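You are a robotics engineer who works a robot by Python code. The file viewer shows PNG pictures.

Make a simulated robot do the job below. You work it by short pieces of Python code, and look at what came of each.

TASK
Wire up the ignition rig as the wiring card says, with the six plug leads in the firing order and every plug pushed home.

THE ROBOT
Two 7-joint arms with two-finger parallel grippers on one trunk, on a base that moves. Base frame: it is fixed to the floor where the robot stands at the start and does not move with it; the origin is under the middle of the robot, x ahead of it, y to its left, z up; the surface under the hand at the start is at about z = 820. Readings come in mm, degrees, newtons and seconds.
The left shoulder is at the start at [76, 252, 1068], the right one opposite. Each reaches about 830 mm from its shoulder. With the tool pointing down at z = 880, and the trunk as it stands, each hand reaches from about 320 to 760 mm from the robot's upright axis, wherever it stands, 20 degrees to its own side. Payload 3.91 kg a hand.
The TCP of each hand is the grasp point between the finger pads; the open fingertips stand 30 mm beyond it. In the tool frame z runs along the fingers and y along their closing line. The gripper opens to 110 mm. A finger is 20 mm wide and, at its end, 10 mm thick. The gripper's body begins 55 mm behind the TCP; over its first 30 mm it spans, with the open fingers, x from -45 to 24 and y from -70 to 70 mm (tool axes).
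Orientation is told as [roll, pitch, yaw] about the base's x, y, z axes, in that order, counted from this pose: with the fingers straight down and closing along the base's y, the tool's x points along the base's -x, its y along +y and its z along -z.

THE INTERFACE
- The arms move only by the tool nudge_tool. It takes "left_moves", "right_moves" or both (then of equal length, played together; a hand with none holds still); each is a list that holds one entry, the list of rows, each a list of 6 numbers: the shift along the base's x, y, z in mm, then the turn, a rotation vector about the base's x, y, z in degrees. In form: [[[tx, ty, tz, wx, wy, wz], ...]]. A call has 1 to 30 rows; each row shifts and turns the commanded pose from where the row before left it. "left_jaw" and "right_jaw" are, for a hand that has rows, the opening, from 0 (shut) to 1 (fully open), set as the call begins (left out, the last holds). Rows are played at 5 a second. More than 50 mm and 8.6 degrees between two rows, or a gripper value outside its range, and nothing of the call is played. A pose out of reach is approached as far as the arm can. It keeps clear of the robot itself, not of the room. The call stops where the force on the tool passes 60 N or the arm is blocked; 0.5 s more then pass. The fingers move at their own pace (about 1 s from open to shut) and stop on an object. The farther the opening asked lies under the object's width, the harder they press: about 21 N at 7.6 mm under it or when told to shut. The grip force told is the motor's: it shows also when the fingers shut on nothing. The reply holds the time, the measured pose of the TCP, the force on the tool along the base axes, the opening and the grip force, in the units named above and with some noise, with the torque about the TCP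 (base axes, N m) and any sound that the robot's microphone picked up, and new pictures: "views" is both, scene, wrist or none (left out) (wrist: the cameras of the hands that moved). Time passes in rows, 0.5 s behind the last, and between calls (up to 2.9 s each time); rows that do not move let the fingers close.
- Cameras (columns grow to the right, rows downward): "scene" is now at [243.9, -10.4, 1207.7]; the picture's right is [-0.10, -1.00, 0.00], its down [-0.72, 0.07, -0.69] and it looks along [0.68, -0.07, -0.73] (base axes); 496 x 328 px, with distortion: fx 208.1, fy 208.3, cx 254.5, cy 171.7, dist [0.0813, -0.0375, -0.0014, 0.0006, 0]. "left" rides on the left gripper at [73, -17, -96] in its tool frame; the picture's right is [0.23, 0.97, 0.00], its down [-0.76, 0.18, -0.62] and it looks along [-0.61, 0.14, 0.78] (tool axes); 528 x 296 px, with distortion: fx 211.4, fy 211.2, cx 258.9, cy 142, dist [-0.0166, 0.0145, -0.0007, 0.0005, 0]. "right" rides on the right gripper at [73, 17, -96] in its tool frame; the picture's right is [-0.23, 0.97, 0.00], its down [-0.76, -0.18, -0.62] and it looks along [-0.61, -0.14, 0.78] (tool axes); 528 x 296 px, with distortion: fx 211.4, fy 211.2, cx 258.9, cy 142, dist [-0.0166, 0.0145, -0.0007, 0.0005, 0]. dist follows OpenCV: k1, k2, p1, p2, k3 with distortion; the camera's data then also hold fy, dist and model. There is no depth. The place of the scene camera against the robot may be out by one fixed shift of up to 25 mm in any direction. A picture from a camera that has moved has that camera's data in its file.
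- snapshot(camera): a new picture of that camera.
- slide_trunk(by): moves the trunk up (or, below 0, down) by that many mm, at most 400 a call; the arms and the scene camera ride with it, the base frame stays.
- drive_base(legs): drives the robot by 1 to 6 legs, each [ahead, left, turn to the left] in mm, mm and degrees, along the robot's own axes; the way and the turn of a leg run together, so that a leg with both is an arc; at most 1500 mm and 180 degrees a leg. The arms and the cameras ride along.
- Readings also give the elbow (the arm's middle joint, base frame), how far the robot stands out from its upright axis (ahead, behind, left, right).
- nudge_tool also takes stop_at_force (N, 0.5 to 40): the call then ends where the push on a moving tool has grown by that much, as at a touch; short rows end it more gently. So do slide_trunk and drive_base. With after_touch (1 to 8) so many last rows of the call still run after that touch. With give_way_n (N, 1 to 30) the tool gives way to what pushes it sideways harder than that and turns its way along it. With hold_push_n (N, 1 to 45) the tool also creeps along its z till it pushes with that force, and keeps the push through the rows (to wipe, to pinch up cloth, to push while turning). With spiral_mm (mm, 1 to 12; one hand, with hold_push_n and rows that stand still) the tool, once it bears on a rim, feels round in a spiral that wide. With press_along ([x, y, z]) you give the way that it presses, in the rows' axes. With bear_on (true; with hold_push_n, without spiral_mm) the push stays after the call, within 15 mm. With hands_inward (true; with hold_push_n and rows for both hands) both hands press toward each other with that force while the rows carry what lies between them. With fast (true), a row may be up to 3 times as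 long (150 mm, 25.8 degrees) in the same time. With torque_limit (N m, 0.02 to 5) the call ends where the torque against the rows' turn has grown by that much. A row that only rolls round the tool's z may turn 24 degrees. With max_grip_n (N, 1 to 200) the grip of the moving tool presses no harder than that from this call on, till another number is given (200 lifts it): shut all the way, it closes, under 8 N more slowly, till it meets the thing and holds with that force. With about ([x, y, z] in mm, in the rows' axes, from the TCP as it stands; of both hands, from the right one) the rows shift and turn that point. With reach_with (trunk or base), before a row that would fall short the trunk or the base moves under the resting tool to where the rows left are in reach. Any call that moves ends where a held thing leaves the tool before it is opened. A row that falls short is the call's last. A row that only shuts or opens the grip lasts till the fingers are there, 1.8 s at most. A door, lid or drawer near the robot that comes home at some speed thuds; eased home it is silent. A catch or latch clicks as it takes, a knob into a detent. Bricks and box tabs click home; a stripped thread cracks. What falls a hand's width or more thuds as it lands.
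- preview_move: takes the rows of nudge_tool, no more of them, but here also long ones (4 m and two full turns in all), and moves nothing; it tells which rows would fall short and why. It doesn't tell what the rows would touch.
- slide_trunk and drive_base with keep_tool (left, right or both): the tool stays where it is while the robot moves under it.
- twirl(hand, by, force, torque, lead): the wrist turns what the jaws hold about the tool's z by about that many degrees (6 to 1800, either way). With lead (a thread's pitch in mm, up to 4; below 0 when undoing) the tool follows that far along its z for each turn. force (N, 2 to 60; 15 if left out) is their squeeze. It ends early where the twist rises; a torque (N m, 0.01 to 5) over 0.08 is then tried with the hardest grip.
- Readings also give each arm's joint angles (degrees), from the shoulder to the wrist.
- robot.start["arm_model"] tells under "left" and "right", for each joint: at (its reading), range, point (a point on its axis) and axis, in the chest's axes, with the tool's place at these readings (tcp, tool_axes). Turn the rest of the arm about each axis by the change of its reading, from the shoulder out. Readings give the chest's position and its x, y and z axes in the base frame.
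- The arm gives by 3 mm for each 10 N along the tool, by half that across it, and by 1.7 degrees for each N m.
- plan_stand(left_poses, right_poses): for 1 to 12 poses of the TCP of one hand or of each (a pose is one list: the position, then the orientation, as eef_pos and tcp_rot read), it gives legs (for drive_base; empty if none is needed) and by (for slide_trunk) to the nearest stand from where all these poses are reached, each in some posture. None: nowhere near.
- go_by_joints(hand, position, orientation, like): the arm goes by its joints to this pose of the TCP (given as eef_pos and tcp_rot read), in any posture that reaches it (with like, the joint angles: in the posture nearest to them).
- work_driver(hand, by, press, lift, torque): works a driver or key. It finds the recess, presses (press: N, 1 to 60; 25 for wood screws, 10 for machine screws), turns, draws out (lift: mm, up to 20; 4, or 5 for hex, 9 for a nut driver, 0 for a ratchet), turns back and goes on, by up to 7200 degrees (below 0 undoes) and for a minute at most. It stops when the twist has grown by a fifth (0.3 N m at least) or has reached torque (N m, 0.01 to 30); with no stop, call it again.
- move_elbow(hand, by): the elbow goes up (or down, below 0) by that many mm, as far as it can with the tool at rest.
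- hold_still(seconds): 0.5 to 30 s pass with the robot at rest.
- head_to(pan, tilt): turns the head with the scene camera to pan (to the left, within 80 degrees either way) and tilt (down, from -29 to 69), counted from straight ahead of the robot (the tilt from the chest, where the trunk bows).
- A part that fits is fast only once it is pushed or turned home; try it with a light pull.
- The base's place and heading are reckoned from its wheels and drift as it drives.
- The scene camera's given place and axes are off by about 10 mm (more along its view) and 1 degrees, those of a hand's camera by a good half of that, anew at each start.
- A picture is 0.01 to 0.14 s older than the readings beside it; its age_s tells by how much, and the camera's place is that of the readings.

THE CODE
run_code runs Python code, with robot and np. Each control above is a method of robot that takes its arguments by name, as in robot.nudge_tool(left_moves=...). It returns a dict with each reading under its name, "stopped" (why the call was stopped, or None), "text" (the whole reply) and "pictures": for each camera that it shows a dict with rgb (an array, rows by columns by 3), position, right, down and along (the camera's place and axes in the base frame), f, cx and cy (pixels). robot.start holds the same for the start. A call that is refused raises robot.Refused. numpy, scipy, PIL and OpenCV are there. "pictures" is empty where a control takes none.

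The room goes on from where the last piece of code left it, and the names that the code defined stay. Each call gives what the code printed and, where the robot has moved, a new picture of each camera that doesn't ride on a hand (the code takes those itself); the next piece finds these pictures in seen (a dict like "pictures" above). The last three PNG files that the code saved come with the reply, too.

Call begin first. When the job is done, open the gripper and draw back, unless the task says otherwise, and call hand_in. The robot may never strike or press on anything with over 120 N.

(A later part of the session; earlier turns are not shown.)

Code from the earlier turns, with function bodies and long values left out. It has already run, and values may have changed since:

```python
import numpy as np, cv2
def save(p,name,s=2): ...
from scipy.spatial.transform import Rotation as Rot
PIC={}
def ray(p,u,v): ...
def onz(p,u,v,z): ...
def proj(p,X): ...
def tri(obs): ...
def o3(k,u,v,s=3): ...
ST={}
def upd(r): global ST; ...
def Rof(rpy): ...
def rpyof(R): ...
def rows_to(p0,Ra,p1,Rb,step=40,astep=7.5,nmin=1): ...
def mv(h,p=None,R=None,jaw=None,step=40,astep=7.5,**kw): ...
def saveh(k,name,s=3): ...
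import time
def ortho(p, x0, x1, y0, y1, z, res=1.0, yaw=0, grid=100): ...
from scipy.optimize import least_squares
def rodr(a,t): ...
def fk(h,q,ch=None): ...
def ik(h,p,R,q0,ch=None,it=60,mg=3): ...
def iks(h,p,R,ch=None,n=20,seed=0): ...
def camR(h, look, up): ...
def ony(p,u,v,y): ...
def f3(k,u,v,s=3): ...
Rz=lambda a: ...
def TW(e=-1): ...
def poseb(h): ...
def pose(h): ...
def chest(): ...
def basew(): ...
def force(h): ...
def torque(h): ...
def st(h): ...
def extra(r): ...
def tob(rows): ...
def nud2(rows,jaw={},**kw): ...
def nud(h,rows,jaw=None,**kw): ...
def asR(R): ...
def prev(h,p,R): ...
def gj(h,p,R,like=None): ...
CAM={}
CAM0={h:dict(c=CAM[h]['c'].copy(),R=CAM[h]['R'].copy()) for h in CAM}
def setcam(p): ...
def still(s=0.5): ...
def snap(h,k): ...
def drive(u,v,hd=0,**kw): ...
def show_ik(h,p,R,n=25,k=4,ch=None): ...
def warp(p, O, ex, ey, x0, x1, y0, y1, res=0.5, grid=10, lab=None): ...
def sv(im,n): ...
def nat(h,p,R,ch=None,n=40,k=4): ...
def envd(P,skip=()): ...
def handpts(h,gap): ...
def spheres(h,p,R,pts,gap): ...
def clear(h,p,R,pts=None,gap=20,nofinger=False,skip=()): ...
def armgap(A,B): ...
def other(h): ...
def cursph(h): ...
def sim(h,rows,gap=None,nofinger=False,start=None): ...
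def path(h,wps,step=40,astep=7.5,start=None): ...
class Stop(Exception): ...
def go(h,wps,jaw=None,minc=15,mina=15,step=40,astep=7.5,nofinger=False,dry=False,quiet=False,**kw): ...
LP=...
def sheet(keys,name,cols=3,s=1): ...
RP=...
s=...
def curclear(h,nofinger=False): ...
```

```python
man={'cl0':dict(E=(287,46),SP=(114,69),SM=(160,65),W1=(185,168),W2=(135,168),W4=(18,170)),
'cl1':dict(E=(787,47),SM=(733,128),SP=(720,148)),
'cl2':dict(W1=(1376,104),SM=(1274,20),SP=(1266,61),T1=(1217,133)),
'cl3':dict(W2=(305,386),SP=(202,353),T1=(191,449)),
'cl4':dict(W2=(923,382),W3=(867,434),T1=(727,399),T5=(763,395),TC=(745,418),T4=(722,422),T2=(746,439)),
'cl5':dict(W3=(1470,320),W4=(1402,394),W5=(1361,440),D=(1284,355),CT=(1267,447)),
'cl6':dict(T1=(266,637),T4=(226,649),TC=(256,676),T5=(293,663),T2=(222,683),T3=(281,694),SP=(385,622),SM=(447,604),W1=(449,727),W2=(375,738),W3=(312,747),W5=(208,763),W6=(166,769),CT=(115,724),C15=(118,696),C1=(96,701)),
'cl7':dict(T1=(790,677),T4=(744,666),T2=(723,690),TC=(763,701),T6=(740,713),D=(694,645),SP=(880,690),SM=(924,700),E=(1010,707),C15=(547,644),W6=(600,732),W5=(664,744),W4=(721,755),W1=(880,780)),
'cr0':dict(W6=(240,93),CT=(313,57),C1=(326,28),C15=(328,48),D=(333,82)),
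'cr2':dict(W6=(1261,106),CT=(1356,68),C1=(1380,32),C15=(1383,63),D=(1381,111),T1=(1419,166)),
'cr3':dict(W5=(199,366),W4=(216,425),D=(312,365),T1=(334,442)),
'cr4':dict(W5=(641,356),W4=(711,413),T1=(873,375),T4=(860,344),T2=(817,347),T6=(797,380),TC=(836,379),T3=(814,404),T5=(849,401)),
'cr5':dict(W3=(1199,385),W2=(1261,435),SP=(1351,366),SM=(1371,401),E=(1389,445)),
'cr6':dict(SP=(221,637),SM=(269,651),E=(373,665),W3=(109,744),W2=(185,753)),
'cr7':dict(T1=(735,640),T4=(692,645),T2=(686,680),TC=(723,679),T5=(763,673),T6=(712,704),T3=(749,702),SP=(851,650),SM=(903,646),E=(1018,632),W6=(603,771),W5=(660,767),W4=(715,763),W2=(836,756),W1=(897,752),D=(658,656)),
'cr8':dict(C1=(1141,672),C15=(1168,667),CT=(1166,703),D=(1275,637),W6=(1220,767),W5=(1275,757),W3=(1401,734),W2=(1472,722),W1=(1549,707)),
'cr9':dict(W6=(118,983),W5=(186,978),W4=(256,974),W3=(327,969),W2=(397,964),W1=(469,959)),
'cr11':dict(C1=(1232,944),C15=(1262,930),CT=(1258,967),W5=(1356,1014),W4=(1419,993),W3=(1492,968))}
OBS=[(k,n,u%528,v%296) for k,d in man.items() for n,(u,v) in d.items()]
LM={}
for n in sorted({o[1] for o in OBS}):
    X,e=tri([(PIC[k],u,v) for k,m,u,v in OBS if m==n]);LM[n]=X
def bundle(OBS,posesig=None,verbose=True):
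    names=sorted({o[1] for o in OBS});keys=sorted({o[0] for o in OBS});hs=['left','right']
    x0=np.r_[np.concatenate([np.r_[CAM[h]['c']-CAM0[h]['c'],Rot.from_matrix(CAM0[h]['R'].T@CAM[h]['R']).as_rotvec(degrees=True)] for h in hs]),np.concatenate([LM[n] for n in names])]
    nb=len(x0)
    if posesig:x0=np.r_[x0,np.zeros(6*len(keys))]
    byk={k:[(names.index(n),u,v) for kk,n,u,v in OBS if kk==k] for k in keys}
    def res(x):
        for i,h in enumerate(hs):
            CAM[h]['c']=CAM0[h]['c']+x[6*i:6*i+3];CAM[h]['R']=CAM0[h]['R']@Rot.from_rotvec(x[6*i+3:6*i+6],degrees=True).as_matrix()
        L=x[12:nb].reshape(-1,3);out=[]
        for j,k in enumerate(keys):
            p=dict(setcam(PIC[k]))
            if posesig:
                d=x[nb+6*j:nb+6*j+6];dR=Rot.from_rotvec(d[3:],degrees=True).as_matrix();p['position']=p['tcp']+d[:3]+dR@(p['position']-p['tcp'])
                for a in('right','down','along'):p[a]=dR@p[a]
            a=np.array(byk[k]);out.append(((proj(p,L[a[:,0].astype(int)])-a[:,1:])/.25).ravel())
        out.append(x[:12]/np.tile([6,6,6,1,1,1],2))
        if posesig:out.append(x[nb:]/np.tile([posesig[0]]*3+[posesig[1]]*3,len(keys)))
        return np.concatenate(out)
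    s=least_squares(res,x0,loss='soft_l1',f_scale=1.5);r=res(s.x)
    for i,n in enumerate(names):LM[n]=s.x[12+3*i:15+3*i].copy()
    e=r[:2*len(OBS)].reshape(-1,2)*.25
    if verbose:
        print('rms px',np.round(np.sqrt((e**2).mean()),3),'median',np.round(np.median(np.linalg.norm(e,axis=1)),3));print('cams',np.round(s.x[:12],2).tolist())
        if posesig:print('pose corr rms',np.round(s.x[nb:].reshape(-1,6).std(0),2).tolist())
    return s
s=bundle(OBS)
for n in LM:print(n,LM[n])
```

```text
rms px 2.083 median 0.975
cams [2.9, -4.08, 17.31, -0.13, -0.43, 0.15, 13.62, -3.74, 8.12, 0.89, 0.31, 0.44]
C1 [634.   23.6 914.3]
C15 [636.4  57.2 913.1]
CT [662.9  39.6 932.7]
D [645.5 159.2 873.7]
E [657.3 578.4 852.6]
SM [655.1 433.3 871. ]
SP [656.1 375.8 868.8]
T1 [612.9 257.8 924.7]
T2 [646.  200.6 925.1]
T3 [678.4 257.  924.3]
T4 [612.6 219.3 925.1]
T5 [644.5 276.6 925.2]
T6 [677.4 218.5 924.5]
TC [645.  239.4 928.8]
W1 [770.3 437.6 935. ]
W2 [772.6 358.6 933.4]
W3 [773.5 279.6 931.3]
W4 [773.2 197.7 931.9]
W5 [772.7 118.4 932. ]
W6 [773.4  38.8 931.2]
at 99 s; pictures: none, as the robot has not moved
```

```python
def resid(OBS):
    for k in sorted({o[0] for o in OBS}):
        print(k,' '.join('%s(%.1f,%.1f)'%(n,*(proj(setcam(PIC[k]),LM[n])[0]-[u,v])) for kk,n,u,v in OBS if kk==k))
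resid(OBS)
for k in ['cl0','cl3','cl7','cr0','cr4','cr9']:
    p=PIC[k];print(k,p['Rb'].T@(p['posb']-p['tcpb']),np.round(Rot.from_matrix(CAM0[p['hand']]['R'].T@p['Rb'].T@p['Mb']).as_rotvec(degrees=True),2).tolist(),p['age_s'])
```

```text
cl0 E(-1.6,-0.4) SP(2.7,0.2) SM(0.3,-0.5) W1(1.6,-0.9) W2(-0.3,1.3) W4(18.8,3.0)
cl1 E(0.3,-0.3) SM(-2.5,5.8) SP(-0.8,3.0)
cl2 W1(0.1,0.3) SM(0.4,0.1) SP(-0.1,-0.8) T1(0.2,-1.9)
cl3 W2(-2.1,-0.2) SP(-1.9,-1.9) T1(-0.8,0.5)
cl4 W2(0.2,-0.9) W3(0.4,-0.6) T1(2.9,-1.1) T5(0.1,0.1) TC(8.4,3.0) T4(1.4,-0.4) T2(0.4,-0.1)
cl5 W3(-0.1,0.7) W4(-0.9,2.3) W5(0.1,-0.2) D(0.5,-0.1) CT(0.0,3.7)
cl6 T1(-0.4,-0.1) T4(0.2,-0.7) TC(0.8,-1.6) T5(-0.0,-0.1) T2(0.8,-1.2) T3(0.1,-0.4) SP(-2.1,0.2) SM(1.1,-0.1) W1(0.1,0.0) W2(0.2,0.2) W3(0.6,-0.3) W5(0.3,-0.6) W6(0.2,-0.4) CT(-0.1,0.4) C15(-0.8,0.5) C1(-1.2,0.1)
cl7 T1(-0.5,0.2) T4(-0.6,1.0) T2(-1.2,0.1) TC(-0.3,-0.0) T6(0.3,0.2) D(-0.6,-0.1) SP(-1.1,1.9) SM(-2.5,2.1) E(-0.3,6.7) C15(-0.1,-9.5) W6(0.9,1.4) W5(0.1,0.2) W4(1.8,-0.9) W1(-0.8,0.9)
cr0 W6(0.2,-0.2) CT(-6.2,-1.2) C1(-6.1,-1.1) C15(-2.0,-0.1) D(-0.1,0.7)
cr11 C1(2.8,-2.5) C15(0.5,0.1) CT(1.3,-0.9) W5(0.3,0.1) W4(-0.9,0.3) W3(0.2,-0.1)
cr2 W6(0.1,-0.7) CT(2.5,-0.1) C1(0.4,0.1) C15(0.4,0.2) D(0.6,-0.4) T1(0.5,-0.1)
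cr3 W5(3.2,-0.3) W4(1.4,-0.1) D(1.8,-0.2) T1(0.2,0.6)
cr4 W5(-0.1,-0.3) W4(1.1,0.9) T1(-1.2,1.2) T4(-0.1,0.6) T2(-0.1,1.1) T6(-0.1,-0.1) TC(-0.0,2.2) T3(-0.2,1.0) T5(-0.1,2.1)
cr5 W3(2.5,2.5) W2(1.2,1.4) SP(0.1,0.0) SM(-0.6,-2.3) E(7.2,0.1)
cr6 SP(-5.8,-0.0) SM(1.1,0.0) E(-1.5,6.3) W3(-0.6,-0.1) W2(-1.6,-0.3)
cr7 T1(-0.1,-0.3) T4(-3.8,-2.0) T2(-3.7,-0.3) TC(-0.4,-1.0) T5(-0.2,-0.6) T6(-0.2,-0.0) T3(-0.4,-0.1) SP(0.4,-1.1) SM(-0.6,-0.8) E(0.1,-1.8) W6(-0.7,0.0) W5(-0.3,0.1) W4(2.6,0.3) W2(0.0,-0.4) W1(-1.7,-0.7) D(0.1,-0.1)
cr8 C1(0.1,1.0) C15(4.6,0.1) CT(0.2,0.1) D(1.1,0.4) W6(1.7,0.0) W5(0.9,0.2) W3(-0.6,0.4) W2(-2.0,0.4) W1(-0.1,0.7)
cr9 W6(-0.5,0.6) W5(-0.0,0.5) W4(-0.9,-0.0) W3(-0.4,-0.1) W2(-0.4,0.4) W1(0.5,-1.0)
cl0 [ 73.9 -18.5 -94.1] [-0.0, -0.18, 0.18] 0.05
cl3 [ 73.3 -18.1 -96.9] [-0.07, -0.26, 0.04] 0.044
cl7 [ 70.3 -18.8 -95.6] [-0.09, -0.02, -0.0] 0.03
cr0 [ 71.7  16.8 -94.7] [0.13, -0.11, -0.02] 0.045
cr4 [ 70.8  16.  -96.6] [0.1, -0.16, 0.04] 0.026
cr9 [ 72.5  17.  -94.6] [0.16, -0.35, -0.01] 0.047
at 99 s; pictures: none, as the robot has not moved
```

```python
for i in range(4):
    still(.5);p=snap('right','t');print(np.array(ST['right_eef_pos']),ST['right_tcp_rot'],p['posb'],np.round(p['Mb'][:,2],4).tolist(),np.round(fk('right',ST['right_joint angles'])[0]-pose('right')[0],1),ST['right_joint angles'],ST['chest position'])
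def handmask(h):
    ims=np.stack([PIC[k]['rgb'].astype(float) for k in PIC if k.startswith('cl' if h=='left' else 'cr')])
    m=np.zeros((296,528),np.uint8)
    if h=='left':
        cv2.fillPoly(m,[np.array([[0,296],[25,245],[88,174],[234,186],[246,103],[272,100],[292,130],[312,200],[450,225],[505,296]])],1)
    else:
        cv2.fillPoly(m,[np.array([[85,296],[90,265],[118,216],[226,198],[235,140],[250,110],[278,109],[292,190],[420,174],[465,230],[515,296]])],1)
    return cv2.dilate(m,np.ones((5,5),np.uint8))
MASK={h:handmask(h) for h in ('left','right')}
RAD={'W':(6.5,15.5),'T':(3.3,6),'CT':(3.3,6),'J':(2.0,3.5)}
def kind(n):return 'W' if n[0]=='W' else 'T' if n[0]=='T' else 'CT' if n=='CT' else 'J'
def patch(p,X,hw=20,res=.2):
    return warp(p,X,[0,-1,0],[-1,0,0],-hw,hw,-hw,hw,res,0)
def view_ok(p,X,minel=25,mask=True):
    u,v=proj(p,X)[0];d=X-p['position']
    if d@p['along']<30 or not(8<u<520 and 8<v<288):return False
    if np.hypot(d@p['right'],d@p['down'])/(d@p['along'])>1.45:return False
    if mask and 'hand' in p and MASK[p['hand']][int(v),int(u)]:return False
    return -d[2]/np.linalg.norm(d)>np.sin(np.radians(minel))
rows=[]
for n in ['W2','W5','T1','TC','T2','CT','C1','D','SP','E']:
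    ims=[]
    for k in [k for k in PIC if k[:2] in('cl','cr')]:
        if view_ok(PIC[k],LM[n]):
            im=patch(PIC[k],LM[n],20,.35).copy();cv2.putText(im,k+' '+n,(2,10),0,.35,(0,255,255),1);c=im.shape[0]//2;cv2.circle(im,(c,c),1,(0,255,0),-1);ims.append(im)
    ims=(ims+[ims[0]*0]*14)[:14];rows.append(np.hstack(ims))
sv(np.vstack(rows),'a.png')
```

```text
[ 681.9  -78.5 1071.2] [0.0, -4.6, -25.1] [ 616.1  -27.8 1160.1] [0.5441, -0.4115, -0.7312] [0.7 1.  1.1] [107.5, 35.8, -76.0, 82.1, 82.7, -99.7, 54.4] [213.6, 293.9, 1207.6]
[ 681.9  -78.5 1071.2] [0.0, -4.6, -25.1] [ 616.1  -27.8 1160.1] [0.5442, -0.4115, -0.7312] [0.7 1.  1.1] [107.5, 35.8, -76.0, 82.1, 82.7, -99.7, 54.4] [213.6, 293.9, 1207.6]
[ 681.9  -78.5 1071.2] [0.0, -4.6, -25.1] [ 616.1  -27.8 1160.1] [0.5441, -0.4115, -0.7312] [0.7 1.  1.1] [107.5, 35.8, -76.0, 82.1, 82.7, -99.7, 54.4] [213.6, 293.9, 1207.6]
[ 681.9  -78.5 1071.2] [0.0, -4.6, -25.1] [ 616.1  -27.8 1160.1] [0.5441, -0.4115, -0.7312] [0.7 1.  1.1] [107.5, 35.8, -76.0, 82.1, 82.7, -99.7, 54.4] [213.6, 293.9, 1207.6]
at 101 s; pictures: scene, a.png
```

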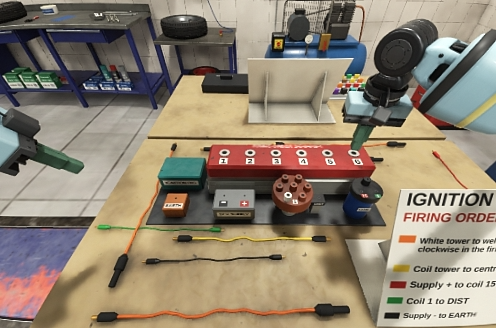

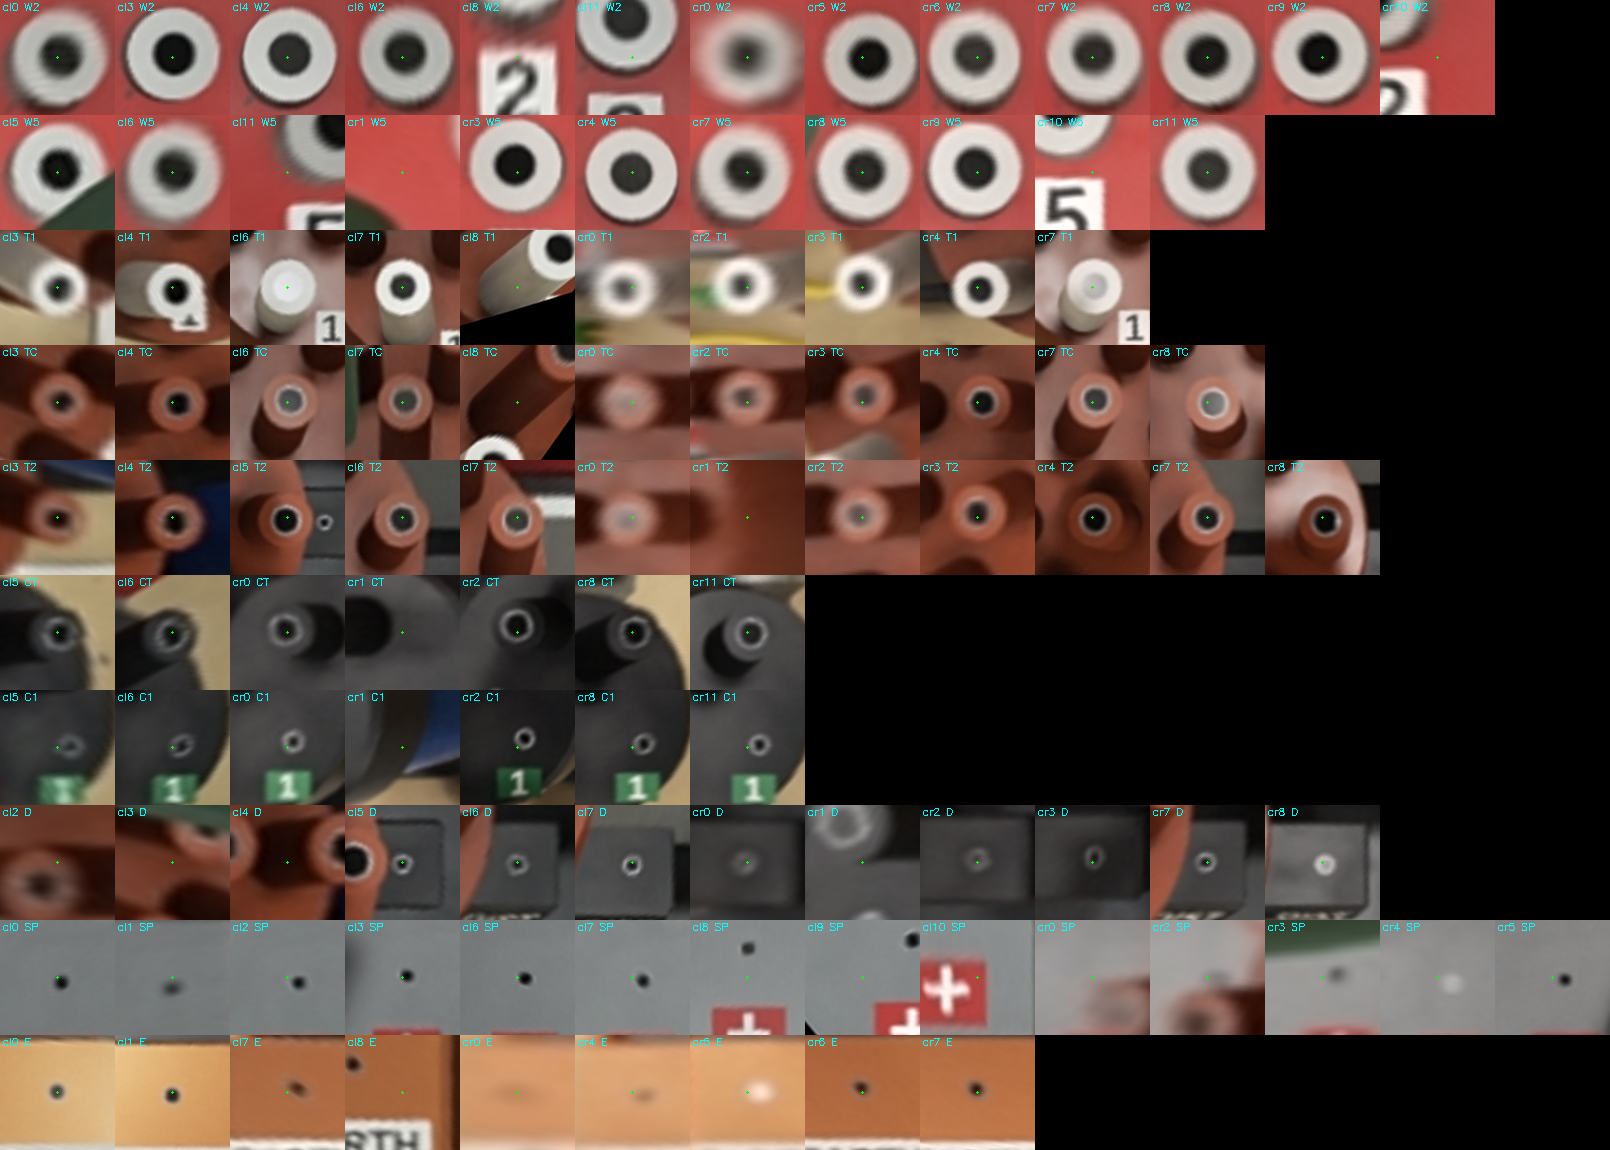

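```python
from scipy import ndimage as ndi
from scipy.optimize import minimize
RMAX={'W':14.5,'T':8.0,'CT':7.0,'J':5.5}
def detect(p,X,n,search=5):
    res=.25;hw=RMAX[kind(n)]+search+2
    im=patch(p,X,hw,res).astype(float);g=im[...,1] if kind(n)!='J' else im.mean(2)
    rr=np.arange(.5,RMAX[kind(n)],.5)[:,None];aa=np.linspace(0,2*np.pi,32,endpoint=False)[None]
    def cost(c):
        S=ndi.map_coordinates(g,[(hw+c[1]+rr*np.sin(aa))/res,(hw+c[0]+rr*np.cos(aa))/res],order=1)
        return (S.var(1).mean()+1)/(S.var()+1)
    G=np.arange(-search,search+.01,1.0);c0=min(((cost((a,b)),a,b) for a in G for b in G))
    s=minimize(cost,c0[1:],method='Nelder-Mead',options=dict(xatol=.02,fatol=1e-4,initial_simplex=np.array(c0[1:])+np.array([[0,0],[.5,0],[0,.5]])))
    Y=X+np.array([-s.x[1],-s.x[0],0]);return Y,s.fun
SRC='tcp'
def setcam(p):
    R,t=TW(p['ep'])
    if 'hand' in p:
        h=p['hand'];c=CAM[h]
        if SRC=='tcp':tb,Rb=p['tcpb'],p['Rb']
        else:Rb=p['Mb']@CAM0[h]['R'].T;tb=p['posb']-Rb@CAM0[h]['c']
        p['tcp']=R@tb+t;p['R']=R@Rb
        p['position']=p['tcp']+p['R']@c['c'];M=p['R']@c['R']
    else:
        p['position']=R@p['posb']+t;M=R@p['Mb']
    p['right'],p['down'],p['along']=M.T
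    return p
CK=[k for k in PIC if k[:2] in('cl','cr')]
def detall(keys,search=5,thr=.3):
    O=[]
    for k in keys:
        p=setcam(PIC[k])
        for n,X in LM.items():
            if view_ok(p,X,22) and np.linalg.norm(X-p['position'])<(420 if kind(n)=='W' else 330):
                Y,c=detect(p,X,n,search)
                if c<thr and np.linalg.norm(Y-X)<search+1:O.append((k,n,*proj(p,Y)[0]))
    return O
t=time.time();OBS=detall(CK);print(len(OBS),time.time()-t)
for SRC in('tcp','cam'):
    print(SRC);s=bundle(OBS)
resid(OBS)
```

```text
158 6.7081804275512695
tcp
rms px 0.604 median 0.636
cams [0.6, -4.61, 7.03, -0.06, -0.17, -0.0, 12.65, -1.26, -2.66, 0.72, -0.09, 0.28]
cam
rms px 0.882 median 0.961
cams [-0.86, -4.44, -2.87, 0.14, 0.24, -0.47, 10.92, -1.55, -13.27, 0.57, 0.12, -0.14]
cl0 E(0.2,0.4) SM(0.2,0.0) SP(-0.0,0.1) W1(0.0,0.4) W2(-0.1,1.0)
cl1 E(-0.6,-0.4) SM(-1.0,-0.1)
cl11 W1(0.6,0.2) W2(0.8,0.4) W3(0.7,0.4) W4(0.6,0.2) W5(0.2,-0.2)
cl2 SM(-0.0,-0.8) SP(0.1,-0.5) W1(-0.1,-0.2)
cl3 SP(-0.1,-0.3) T1(-0.1,-0.3) T3(-0.6,-0.5) T5(-0.5,-0.4) TC(-0.5,-0.4) W2(-0.7,-0.4) W3(-1.1,-0.1)
cl4 T1(-0.6,-2.6) T2(-0.7,-1.6) T4(-0.4,-1.7) T5(-0.5,-2.7) TC(-0.6,-2.4) W2(-0.3,-3.0) W3(-0.3,-2.0)
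cl5 C15(-1.3,-0.3) CT(-0.9,-0.6) D(-0.9,-0.4) T2(-0.5,-0.4) T4(-0.4,-0.5) T6(-0.3,-1.1) W3(-0.1,-0.5) W4(-0.2,-0.1) W5(-0.7,0.2)
cl6 C15(-0.3,-0.5) D(0.2,-0.4) SM(0.3,0.1) SP(0.5,0.0) T1(0.7,-0.1) T2(0.8,0.2) T3(1.3,-0.2) T4(0.8,0.2) T5(1.3,-0.2) TC(1.1,-0.2) W1(-0.0,-0.1) W2(0.6,0.3) W3(0.8,0.5) W5(0.3,0.4) W6(-0.4,0.5)
cl7 C15(0.5,0.1) D(0.2,0.3) SM(-0.3,1.0) SP(-0.1,0.8) T1(-0.0,0.7) T2(0.3,1.1) T4(0.0,1.5) T6(0.6,0.5) TC(0.5,0.8) W4(0.1,1.0) W5(0.0,0.8)
cl8 E(-0.5,1.2) SM(0.2,0.6) SP(0.2,0.4) T1(-0.2,-0.1) T3(0.4,0.7) T5(0.5,0.9) T6(-0.0,-0.0) TC(-0.1,0.2) W2(-0.1,0.9)
cr0 C1(0.2,-0.1) CT(-0.1,0.5) W6(0.2,0.4)
cr1 C1(-1.3,0.3)
cr10 T3(-0.1,-0.0) W2(-0.5,-0.0) W3(-0.2,0.1) W4(-0.5,0.1) W5(-0.4,-0.0) W6(-0.1,-0.3)
cr11 C1(1.1,-0.2) C15(1.0,0.6) CT(1.3,0.1) T6(0.2,0.9) W3(0.7,0.8) W4(0.4,0.8) W5(0.6,0.6)
cr2 C1(0.2,-1.7) C15(0.4,-0.7) CT(0.1,-1.2) W6(0.1,-1.0)
cr3 D(1.4,-1.9) T2(1.0,-1.0) T4(1.0,-1.2) T6(0.8,-1.2) TC(1.0,-1.0) W3(1.2,-0.7) W4(0.5,-1.2) W5(0.4,-1.9)
cr4 T1(-0.3,-1.8) T2(-0.0,-1.3) T3(0.4,-1.1) T4(-0.5,-1.4) T5(0.2,-1.0) T6(0.2,-1.5) TC(-0.1,-1.3) W4(0.3,-1.2) W5(0.6,-1.3)
cr5 SM(0.9,-2.2) SP(0.6,-2.8) W2(0.1,-1.8) W3(-0.5,-2.3)
cr6 E(-0.0,-0.6) SM(-0.6,-1.0) SP(-1.1,-1.1) T3(-0.7,-0.3) T5(-1.5,-0.1) W2(-0.4,-0.4) W3(-0.3,-0.0) W4(-2.0,-0.7)
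cr7 D(0.3,0.5) SM(-0.5,0.7) SP(-0.5,0.7) T1(-0.1,1.4) T2(0.3,1.3) T3(0.6,0.8) T4(-0.1,2.0) T5(0.2,1.1) T6(0.4,0.3) TC(0.1,0.9) W1(-0.6,0.3) W2(-0.2,0.5) W4(0.5,0.4) W5(0.8,0.2) W6(0.8,0.1)
cr8 C1(-0.1,0.2) C15(-1.0,1.1) CT(-0.2,0.4) D(-2.0,0.8) T2(-2.4,1.8) T3(-1.5,0.9) T5(-2.1,1.4) T6(-1.9,0.6) TC(-2.6,1.4) W1(-2.0,0.2) W2(-1.4,0.7) W3(-1.1,0.9) W5(-0.7,0.8) W6(-0.7,0.8)
cr9 W1(1.4,-0.5) W2(1.3,-0.0) W3(1.3,0.1) W4(1.2,0.2) W5(1.4,0.1) W6(1.4,-0.1)
at 101 s; pictures: none, as the robot has not moved
```

```python
SRC='tcp';s=bundle(OBS,posesig=(1.0,.15))
def vispose(k,obs=None,sig=(3,.3),search=4):
    p=setcam(PIC[k]);obs=detall([k],search) if obs is None else obs
    L=np.array([LM[o[1]] for o in obs]);uv=np.array([o[2:] for o in obs])
    def res(d):
        q=dict(p);dR=Rot.from_rotvec(d[3:],degrees=True).as_matrix();q['position']=p['tcp']+d[:3]+dR@(p['position']-p['tcp'])
        for a in('right','down','along'):q[a]=dR@p[a]
        return np.r_[((proj(q,L)-uv)/.2).ravel(),d[:3]/sig[0],d[3:]/sig[1]]
    s=least_squares(res,np.zeros(6),loss='soft_l1');return s.x,len(obs),np.sqrt((res(s.x)[:-6]**2).mean())*.2
go('right',[([660,190,1040],[0,-5,0])])
cum=np.zeros(3)
for i,d in enumerate([[0,0,0],[1,0,0],[1,0,0],[-2,0,0],[0,5,0],[0,-5,0],[0,0,10],[0,0,-10],[0,30,0],[0,-30,0],[0,0,0]]):
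    nud('right',[d+[0,0,0]]+[[0]*6]*2);cum+=d;p=snap('right','n%d'%i);x,n,e=vispose('n%d'%i)
    f=fk('right',ST['right_joint angles'])[0];R,t=TW()
    print(d,'read',p['tcp']-cum,'vis',p['tcp']+x[:3]-cum,'fk',f-cum,'cam',R@p['posb']-cum,'rot',rpyof(p['R']),np.round(x[3:],2).tolist(),n,round(e,2))
```

```text
rms px 0.092 median 0.064
cams [0.1, -3.68, 3.86, -0.16, -0.27, -0.13, 11.09, -1.02, -6.1, 0.81, -0.12, 0.13]
pose corr rms [0.64, 0.46, 0.51, 0.04, 0.04, 0.06]
right pos [ 659.   188.9 1039.9] rot [-0.1 -4.9 -0.1] F [-0.3  0.6 -0.7] gap 0.0 gf 16.4 q [105  28 -78  86  81 -97  56] stopped None
[0, 0, 0] read [ 659.1  188.7 1039.9] vis [ 659.8  189.4 1039.6] fk [ 659.8  189.5 1039.7] cam [ 580.3  207.6 1128.7] rot [ 0.  -4.9 -0.1] [0.05, 0.02, 0.08] 14 0.05
[1, 0, 0] read [ 658.5  190.4 1040. ] vis [ 659.9  190.3 1039.6] fk [ 659.9  191.2 1039.5] cam [ 578.7  209.2 1127.9] rot [ 0.  -4.9 -0.1] [0.04, 0.05, 0.06] 14 0.05
[1, 0, 0] read [ 660.3  190.4 1037.9] vis [ 659.8  190.3 1039.6] fk [ 660.1  190.9 1040.3] cam [ 578.9  208.1 1127.9] rot [ 0.  -4.9 -0.1] [0.03, -0.0, 0.06] 14 0.1
[-2, 0, 0] read [ 659.2  190.8 1038.8] vis [ 660.8  190.5 1038.7] fk [ 660.8  190.7 1038.1] cam [ 579.2  208.9 1126.1] rot [ 0.  -4.9 -0.1] [0.03, -0.0, 0.09] 15 0.09
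[0, 5, 0] read [ 658.9  189.7 1039.7] vis [ 659.9  190.5 1038.6] fk [ 659.9  190.9 1038.7] cam [ 579.3  209.1 1128.2] rot [ 0.  -4.9 -0.1] [0.02, -0.0, 0.05] 15 0.06
[0, -5, 0] read [ 659.4  190.5 1038.9] vis [ 659.8  191.3 1039.4] fk [ 659.8  192.  1039.4] cam [ 578.7  210.1 1127.8] rot [ 0.  -4.9 -0.1] [0.05, 0.01, 0.09] 15 0.09
[0, 0, 10] read [ 658.4  192.1 1040.3] vis [ 659.6  191.1 1038.9] fk [ 659.9  191.5 1039.6] cam [ 579.   209.9 1128.5] rot [ 0.  -4.9 -0.1] [0.03, 0.05, 0.07] 16 0.23
[0, 0, -10] read [ 659.   191.2 1039.4] vis [ 659.9  191.3 1039.5] fk [ 660.1  191.5 1040.3] cam [ 578.7  208.4 1128.5] rot [ 0.  -4.9 -0.1] [0.05, -0.0, 0.08] 15 0.09
[0, 30, 0] read [ 657.3  191.4 1038.2] vis [ 659.2  191.8 1039.7] fk [ 659.4  190.2 1040. ] cam [ 577.6  210.8 1128.5] rot [ 0.  -4.9 -0.1] [0.01, -0.0, 0.09] 17 0.42
[0, -30, 0] read [ 659.6  191.1 1040.4] vis [ 660.4  191.4 1041.2] fk [ 660.6  189.9 1041.4] cam [ 579.3  208.5 1130.1] rot [ 0.  -4.9 -0.1] [0.04, 0.03, 0.1] 15 0.08
[0, 0, 0] read [ 659.8  190.1 1039.9] vis [ 660.5  190.5 1041.3] fk [ 660.6  189.3 1041.4] cam [ 578.1  208.1 1129.2] rot [ 0.  -4.9 -0.1] [0.04, 0.01, 0.07] 14 0.05
at 110 s; pictures: scene
```

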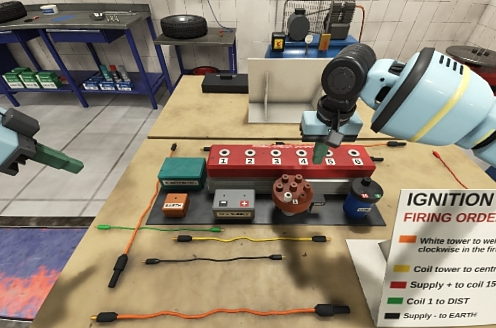

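```python
for h in('left','right'):
    D=np.array([p['Rb'].T@(p['posb']-p['tcpb']) for k,p in PIC.items() if p.get('hand')==h and 'Rb' in p]);print(h,D.mean(0),D.std(0),len(D))
def setcam(p):
    R,t=TW(p['ep'])
    if 'hand' in p:
        h=p['hand'];c=CAM[h];Rb=p['Rb'];tb=.6*p['tcpb']+.4*(p['posb']-Rb@CAM0[h]['c'])
        p['tcp']=R@tb+t;p['R']=R@Rb
        if 'corr' in p:
            p['tcp']=p['tcp']+p['corr'][:3];p['R']=Rot.from_rotvec(p['corr'][3:],degrees=True).as_matrix()@p['R']
        p['position']=p['tcp']+p['R']@c['c'];M=p['R']@c['R']
    else:
        p['position']=R@p['posb']+t;M=R@p['Mb']
    p['right'],p['down'],p['along']=M.T
    return p
CK2=CK+['n0','n4','n8','n10']
OBS=detall(CK2,4);s=bundle(OBS,posesig=(.6,.07))
for n in LM:print(n,LM[n])
def crop(p,u,v,hw,hh,s):
    M=np.array([[s,0,-(u-hw)*s],[0,s,-(v-hh)*s]],float)
    return cv2.warpAffine(p['rgb'],M,(int(2*hw*s),int(2*hh*s)),flags=cv2.INTER_CUBIC),M
def draw(im,M,p,P,col=(255,0,255),closed=False):
    q=proj(p,P)@M[:,:2].T+M[:,2]
    cv2.polylines(im,[np.round(q*16).astype(np.int32)],closed,col,1,cv2.LINE_AA,4)
ims=[]
for k in('cl4','cr9'):
    p=setcam(PIC[k]);im,M=crop(p,265,150,60,60,6)
    for y in(-10,0,10):draw(im,M,p,p['tcp']+np.array([[10,y,-50],[10,y,30],[-10,y,30]])@p['R'].T)
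    draw(im,M,p,p['tcp']+np.array([[10,-10,30],[10,10,30]])@p['R'].T);ims.append(im)
sv(np.hstack(ims),'a.png')
```

```text
left [ 71.7 -17.7 -95.3] [1.1 1.  0.7] 13
right [ 72.2  18.  -95.3] [1.2 1.  0.8] 24
rms px 0.143 median 0.073
cams [0.94, -3.58, 3.02, -0.18, -0.26, -0.19, 11.3, -1.03, -7.23, 0.8, -0.08, 0.06]
pose corr rms [0.57, 0.38, 0.5, 0.02, 0.01, 0.04]
C1 [636.2  20.2 929.9]
C15 [636.   58.1 929.9]
CT [664.   39.3 947.8]
D [645.8 159.  887.9]
E [657.2 578.7 864.9]
SM [654.9 433.8 881.9]
SP [655.1 373.8 881.8]
T1 [612.5 257.9 939.7]
T2 [645.5 201.  939.8]
T3 [678.3 258.  939.7]
T4 [612.7 219.9 939.8]
T5 [645.3 276.9 939.8]
T6 [678.5 220.1 939.8]
TC [645.5 239.  943.8]
W1 [772.6 439.3 947.8]
W2 [772.8 359.2 947.9]
W3 [773.2 279.3 947.8]
W4 [773.6 199.4 947.7]
W5 [773.7 119.4 947.8]
W6 [773.8  39.4 947.9]
at 110 s; pictures: a.png
```

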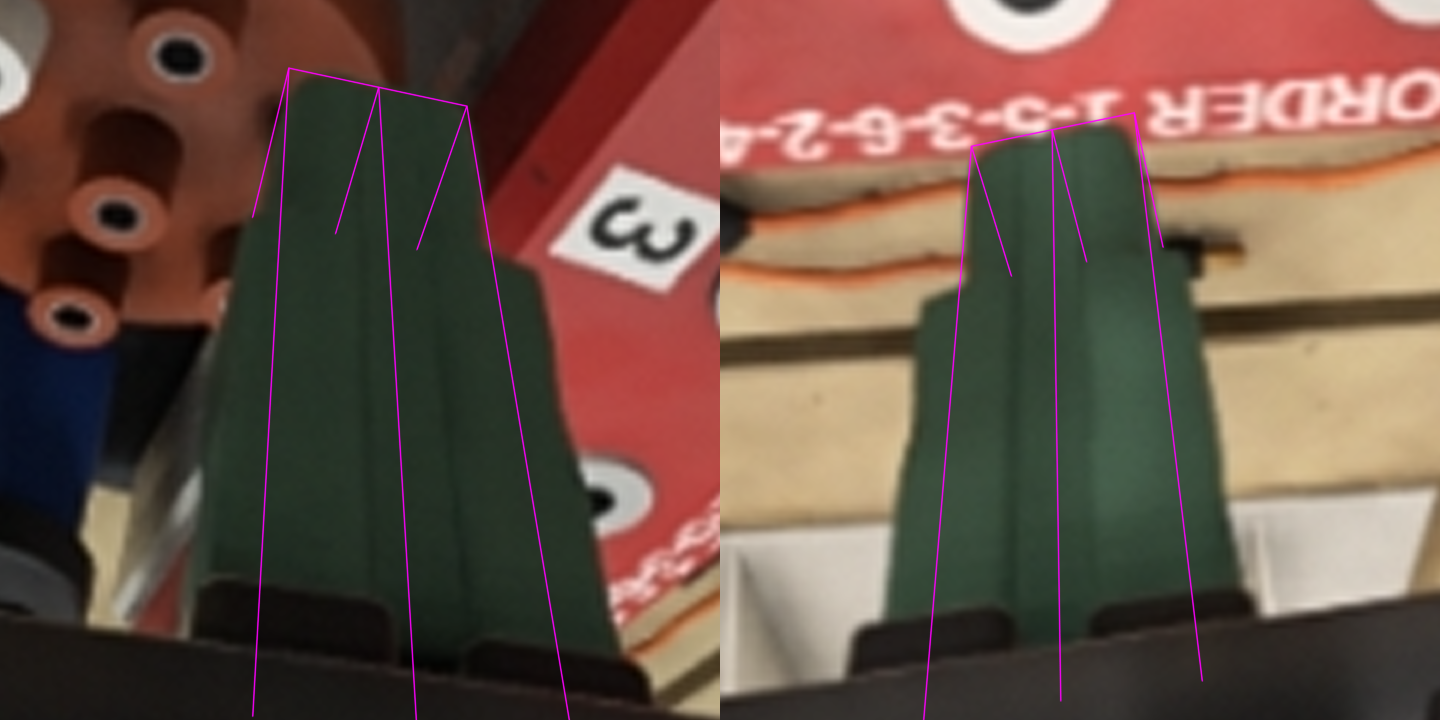

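```python
CNOM={'left':np.array([71.8,-17.7,-95.3]),'right':np.array([72.1,17.9,-95.3])}
def setcam(p):
    R,t=TW(p['ep'])
    if 'hand' in p:
        h=p['hand'];c=CAM[h];Rb=p['Rb'];tb=.6*p['tcpb']+.4*(p['posb']-Rb@CNOM[h])
        p['tcp']=R@tb+t;p['R']=R@Rb
        if 'corr' in p:
            p['tcp']=p['tcp']+p['corr'][:3];p['R']=Rot.from_rotvec(p['corr'][3:],degrees=True).as_matrix()@p['R']
        p['position']=p['tcp']+p['R']@c['c'];M=p['R']@c['R']
    else:
        p['position']=R@p['posb']+t;M=R@p['Mb']
    p['right'],p['down'],p['along']=M.T
    return p
s=bundle(OBS,posesig=(.6,.07))
keys=sorted({o[0] for o in OBS});nb=12+3*len(LM)
for j,k in enumerate(keys):PIC[k]['corr']=s.x[nb+6*j:nb+6*j+6];setcam(PIC[k])
print({n:np.round(X,1).tolist() for n,X in LM.items()})
def top(k,u0,u1,v0,v1,z,res=.5,grid=20):
    p=PIC[k] if isinstance(k,str) else k
    im=warp(p,[0,0,z],[0,-1,0],[-1,0,0],-v1,-v0,-u1,-u0,res,0)
    if grid:
        ov=im.copy();V=np.arange(np.ceil(v0/grid)*grid,v1,grid);U=np.arange(np.ceil(u0/grid)*grid,u1,grid)
        for v in V:i=int(round((v1-v)/res));cv2.line(ov,(i,0),(i,im.shape[0]),(0,255,255),1)
        for u in U:j=int(round((u1-u)/res));cv2.line(ov,(0,j),(im.shape[1],j),(0,255,255),1)
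        im=cv2.addWeighted(im,.75,ov,.25,0)
        for v in V:cv2.putText(im,str(int(v)),(int((v1-v)/res)+2,12),0,.4,(255,255,0),1)
        for u in U:cv2.putText(im,str(int(u)),(2,int((u1-u)/res)-2),0,.4,(255,255,0),1)
    return im
sv(np.vstack([top('cr9',690,860,-40,560,945,.4),top('cl7',560,760,-40,560,925,.4)]),'a.png')
sv(np.vstack([top('cr0',780,1030,-200,400,829,.4,50),top('cl3',780,1030,100,700,829,.4,50)]),'b.png')
sv(np.vstack([top('cl1',450,1030,200,800,829,.4,50)]),'c.png')
```

```text
rms px 0.143 median 0.073
cams [0.46, -3.85, 3.29, -0.18, -0.26, -0.19, 10.94, -0.67, -6.96, 0.8, -0.08, 0.06]
pose corr rms [0.57, 0.38, 0.5, 0.02, 0.01, 0.04]
{'C1': [636.2, 20.2, 929.9], 'C15': [636.0, 58.1, 929.9], 'CT': [664.0, 39.3, 947.8], 'D': [645.8, 159.0, 887.9], 'E': [657.2, 578.7, 865.0], 'SM': [654.9, 433.8, 881.9], 'SP': [655.1, 373.8, 881.8], 'T1': [612.5, 257.9, 939.7], 'T2': [645.5, 201.0, 939.8], 'T3': [678.3, 258.0, 939.7], 'T4': [612.6, 219.9, 939.8], 'T5': [645.3, 276.9, 939.8], 'T6': [678.5, 220.1, 939.8], 'TC': [645.5, 239.0, 943.8], 'W1': [772.6, 439.3, 947.8], 'W2': [772.8, 359.2, 947.9], 'W3': [773.2, 279.3, 947.8], 'W4': [773.6, 199.4, 947.7], 'W5': [773.7, 119.4, 947.8], 'W6': [773.8, 39.4, 947.9]}
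at 110 s; pictures: a.png, b.png, c.png
```

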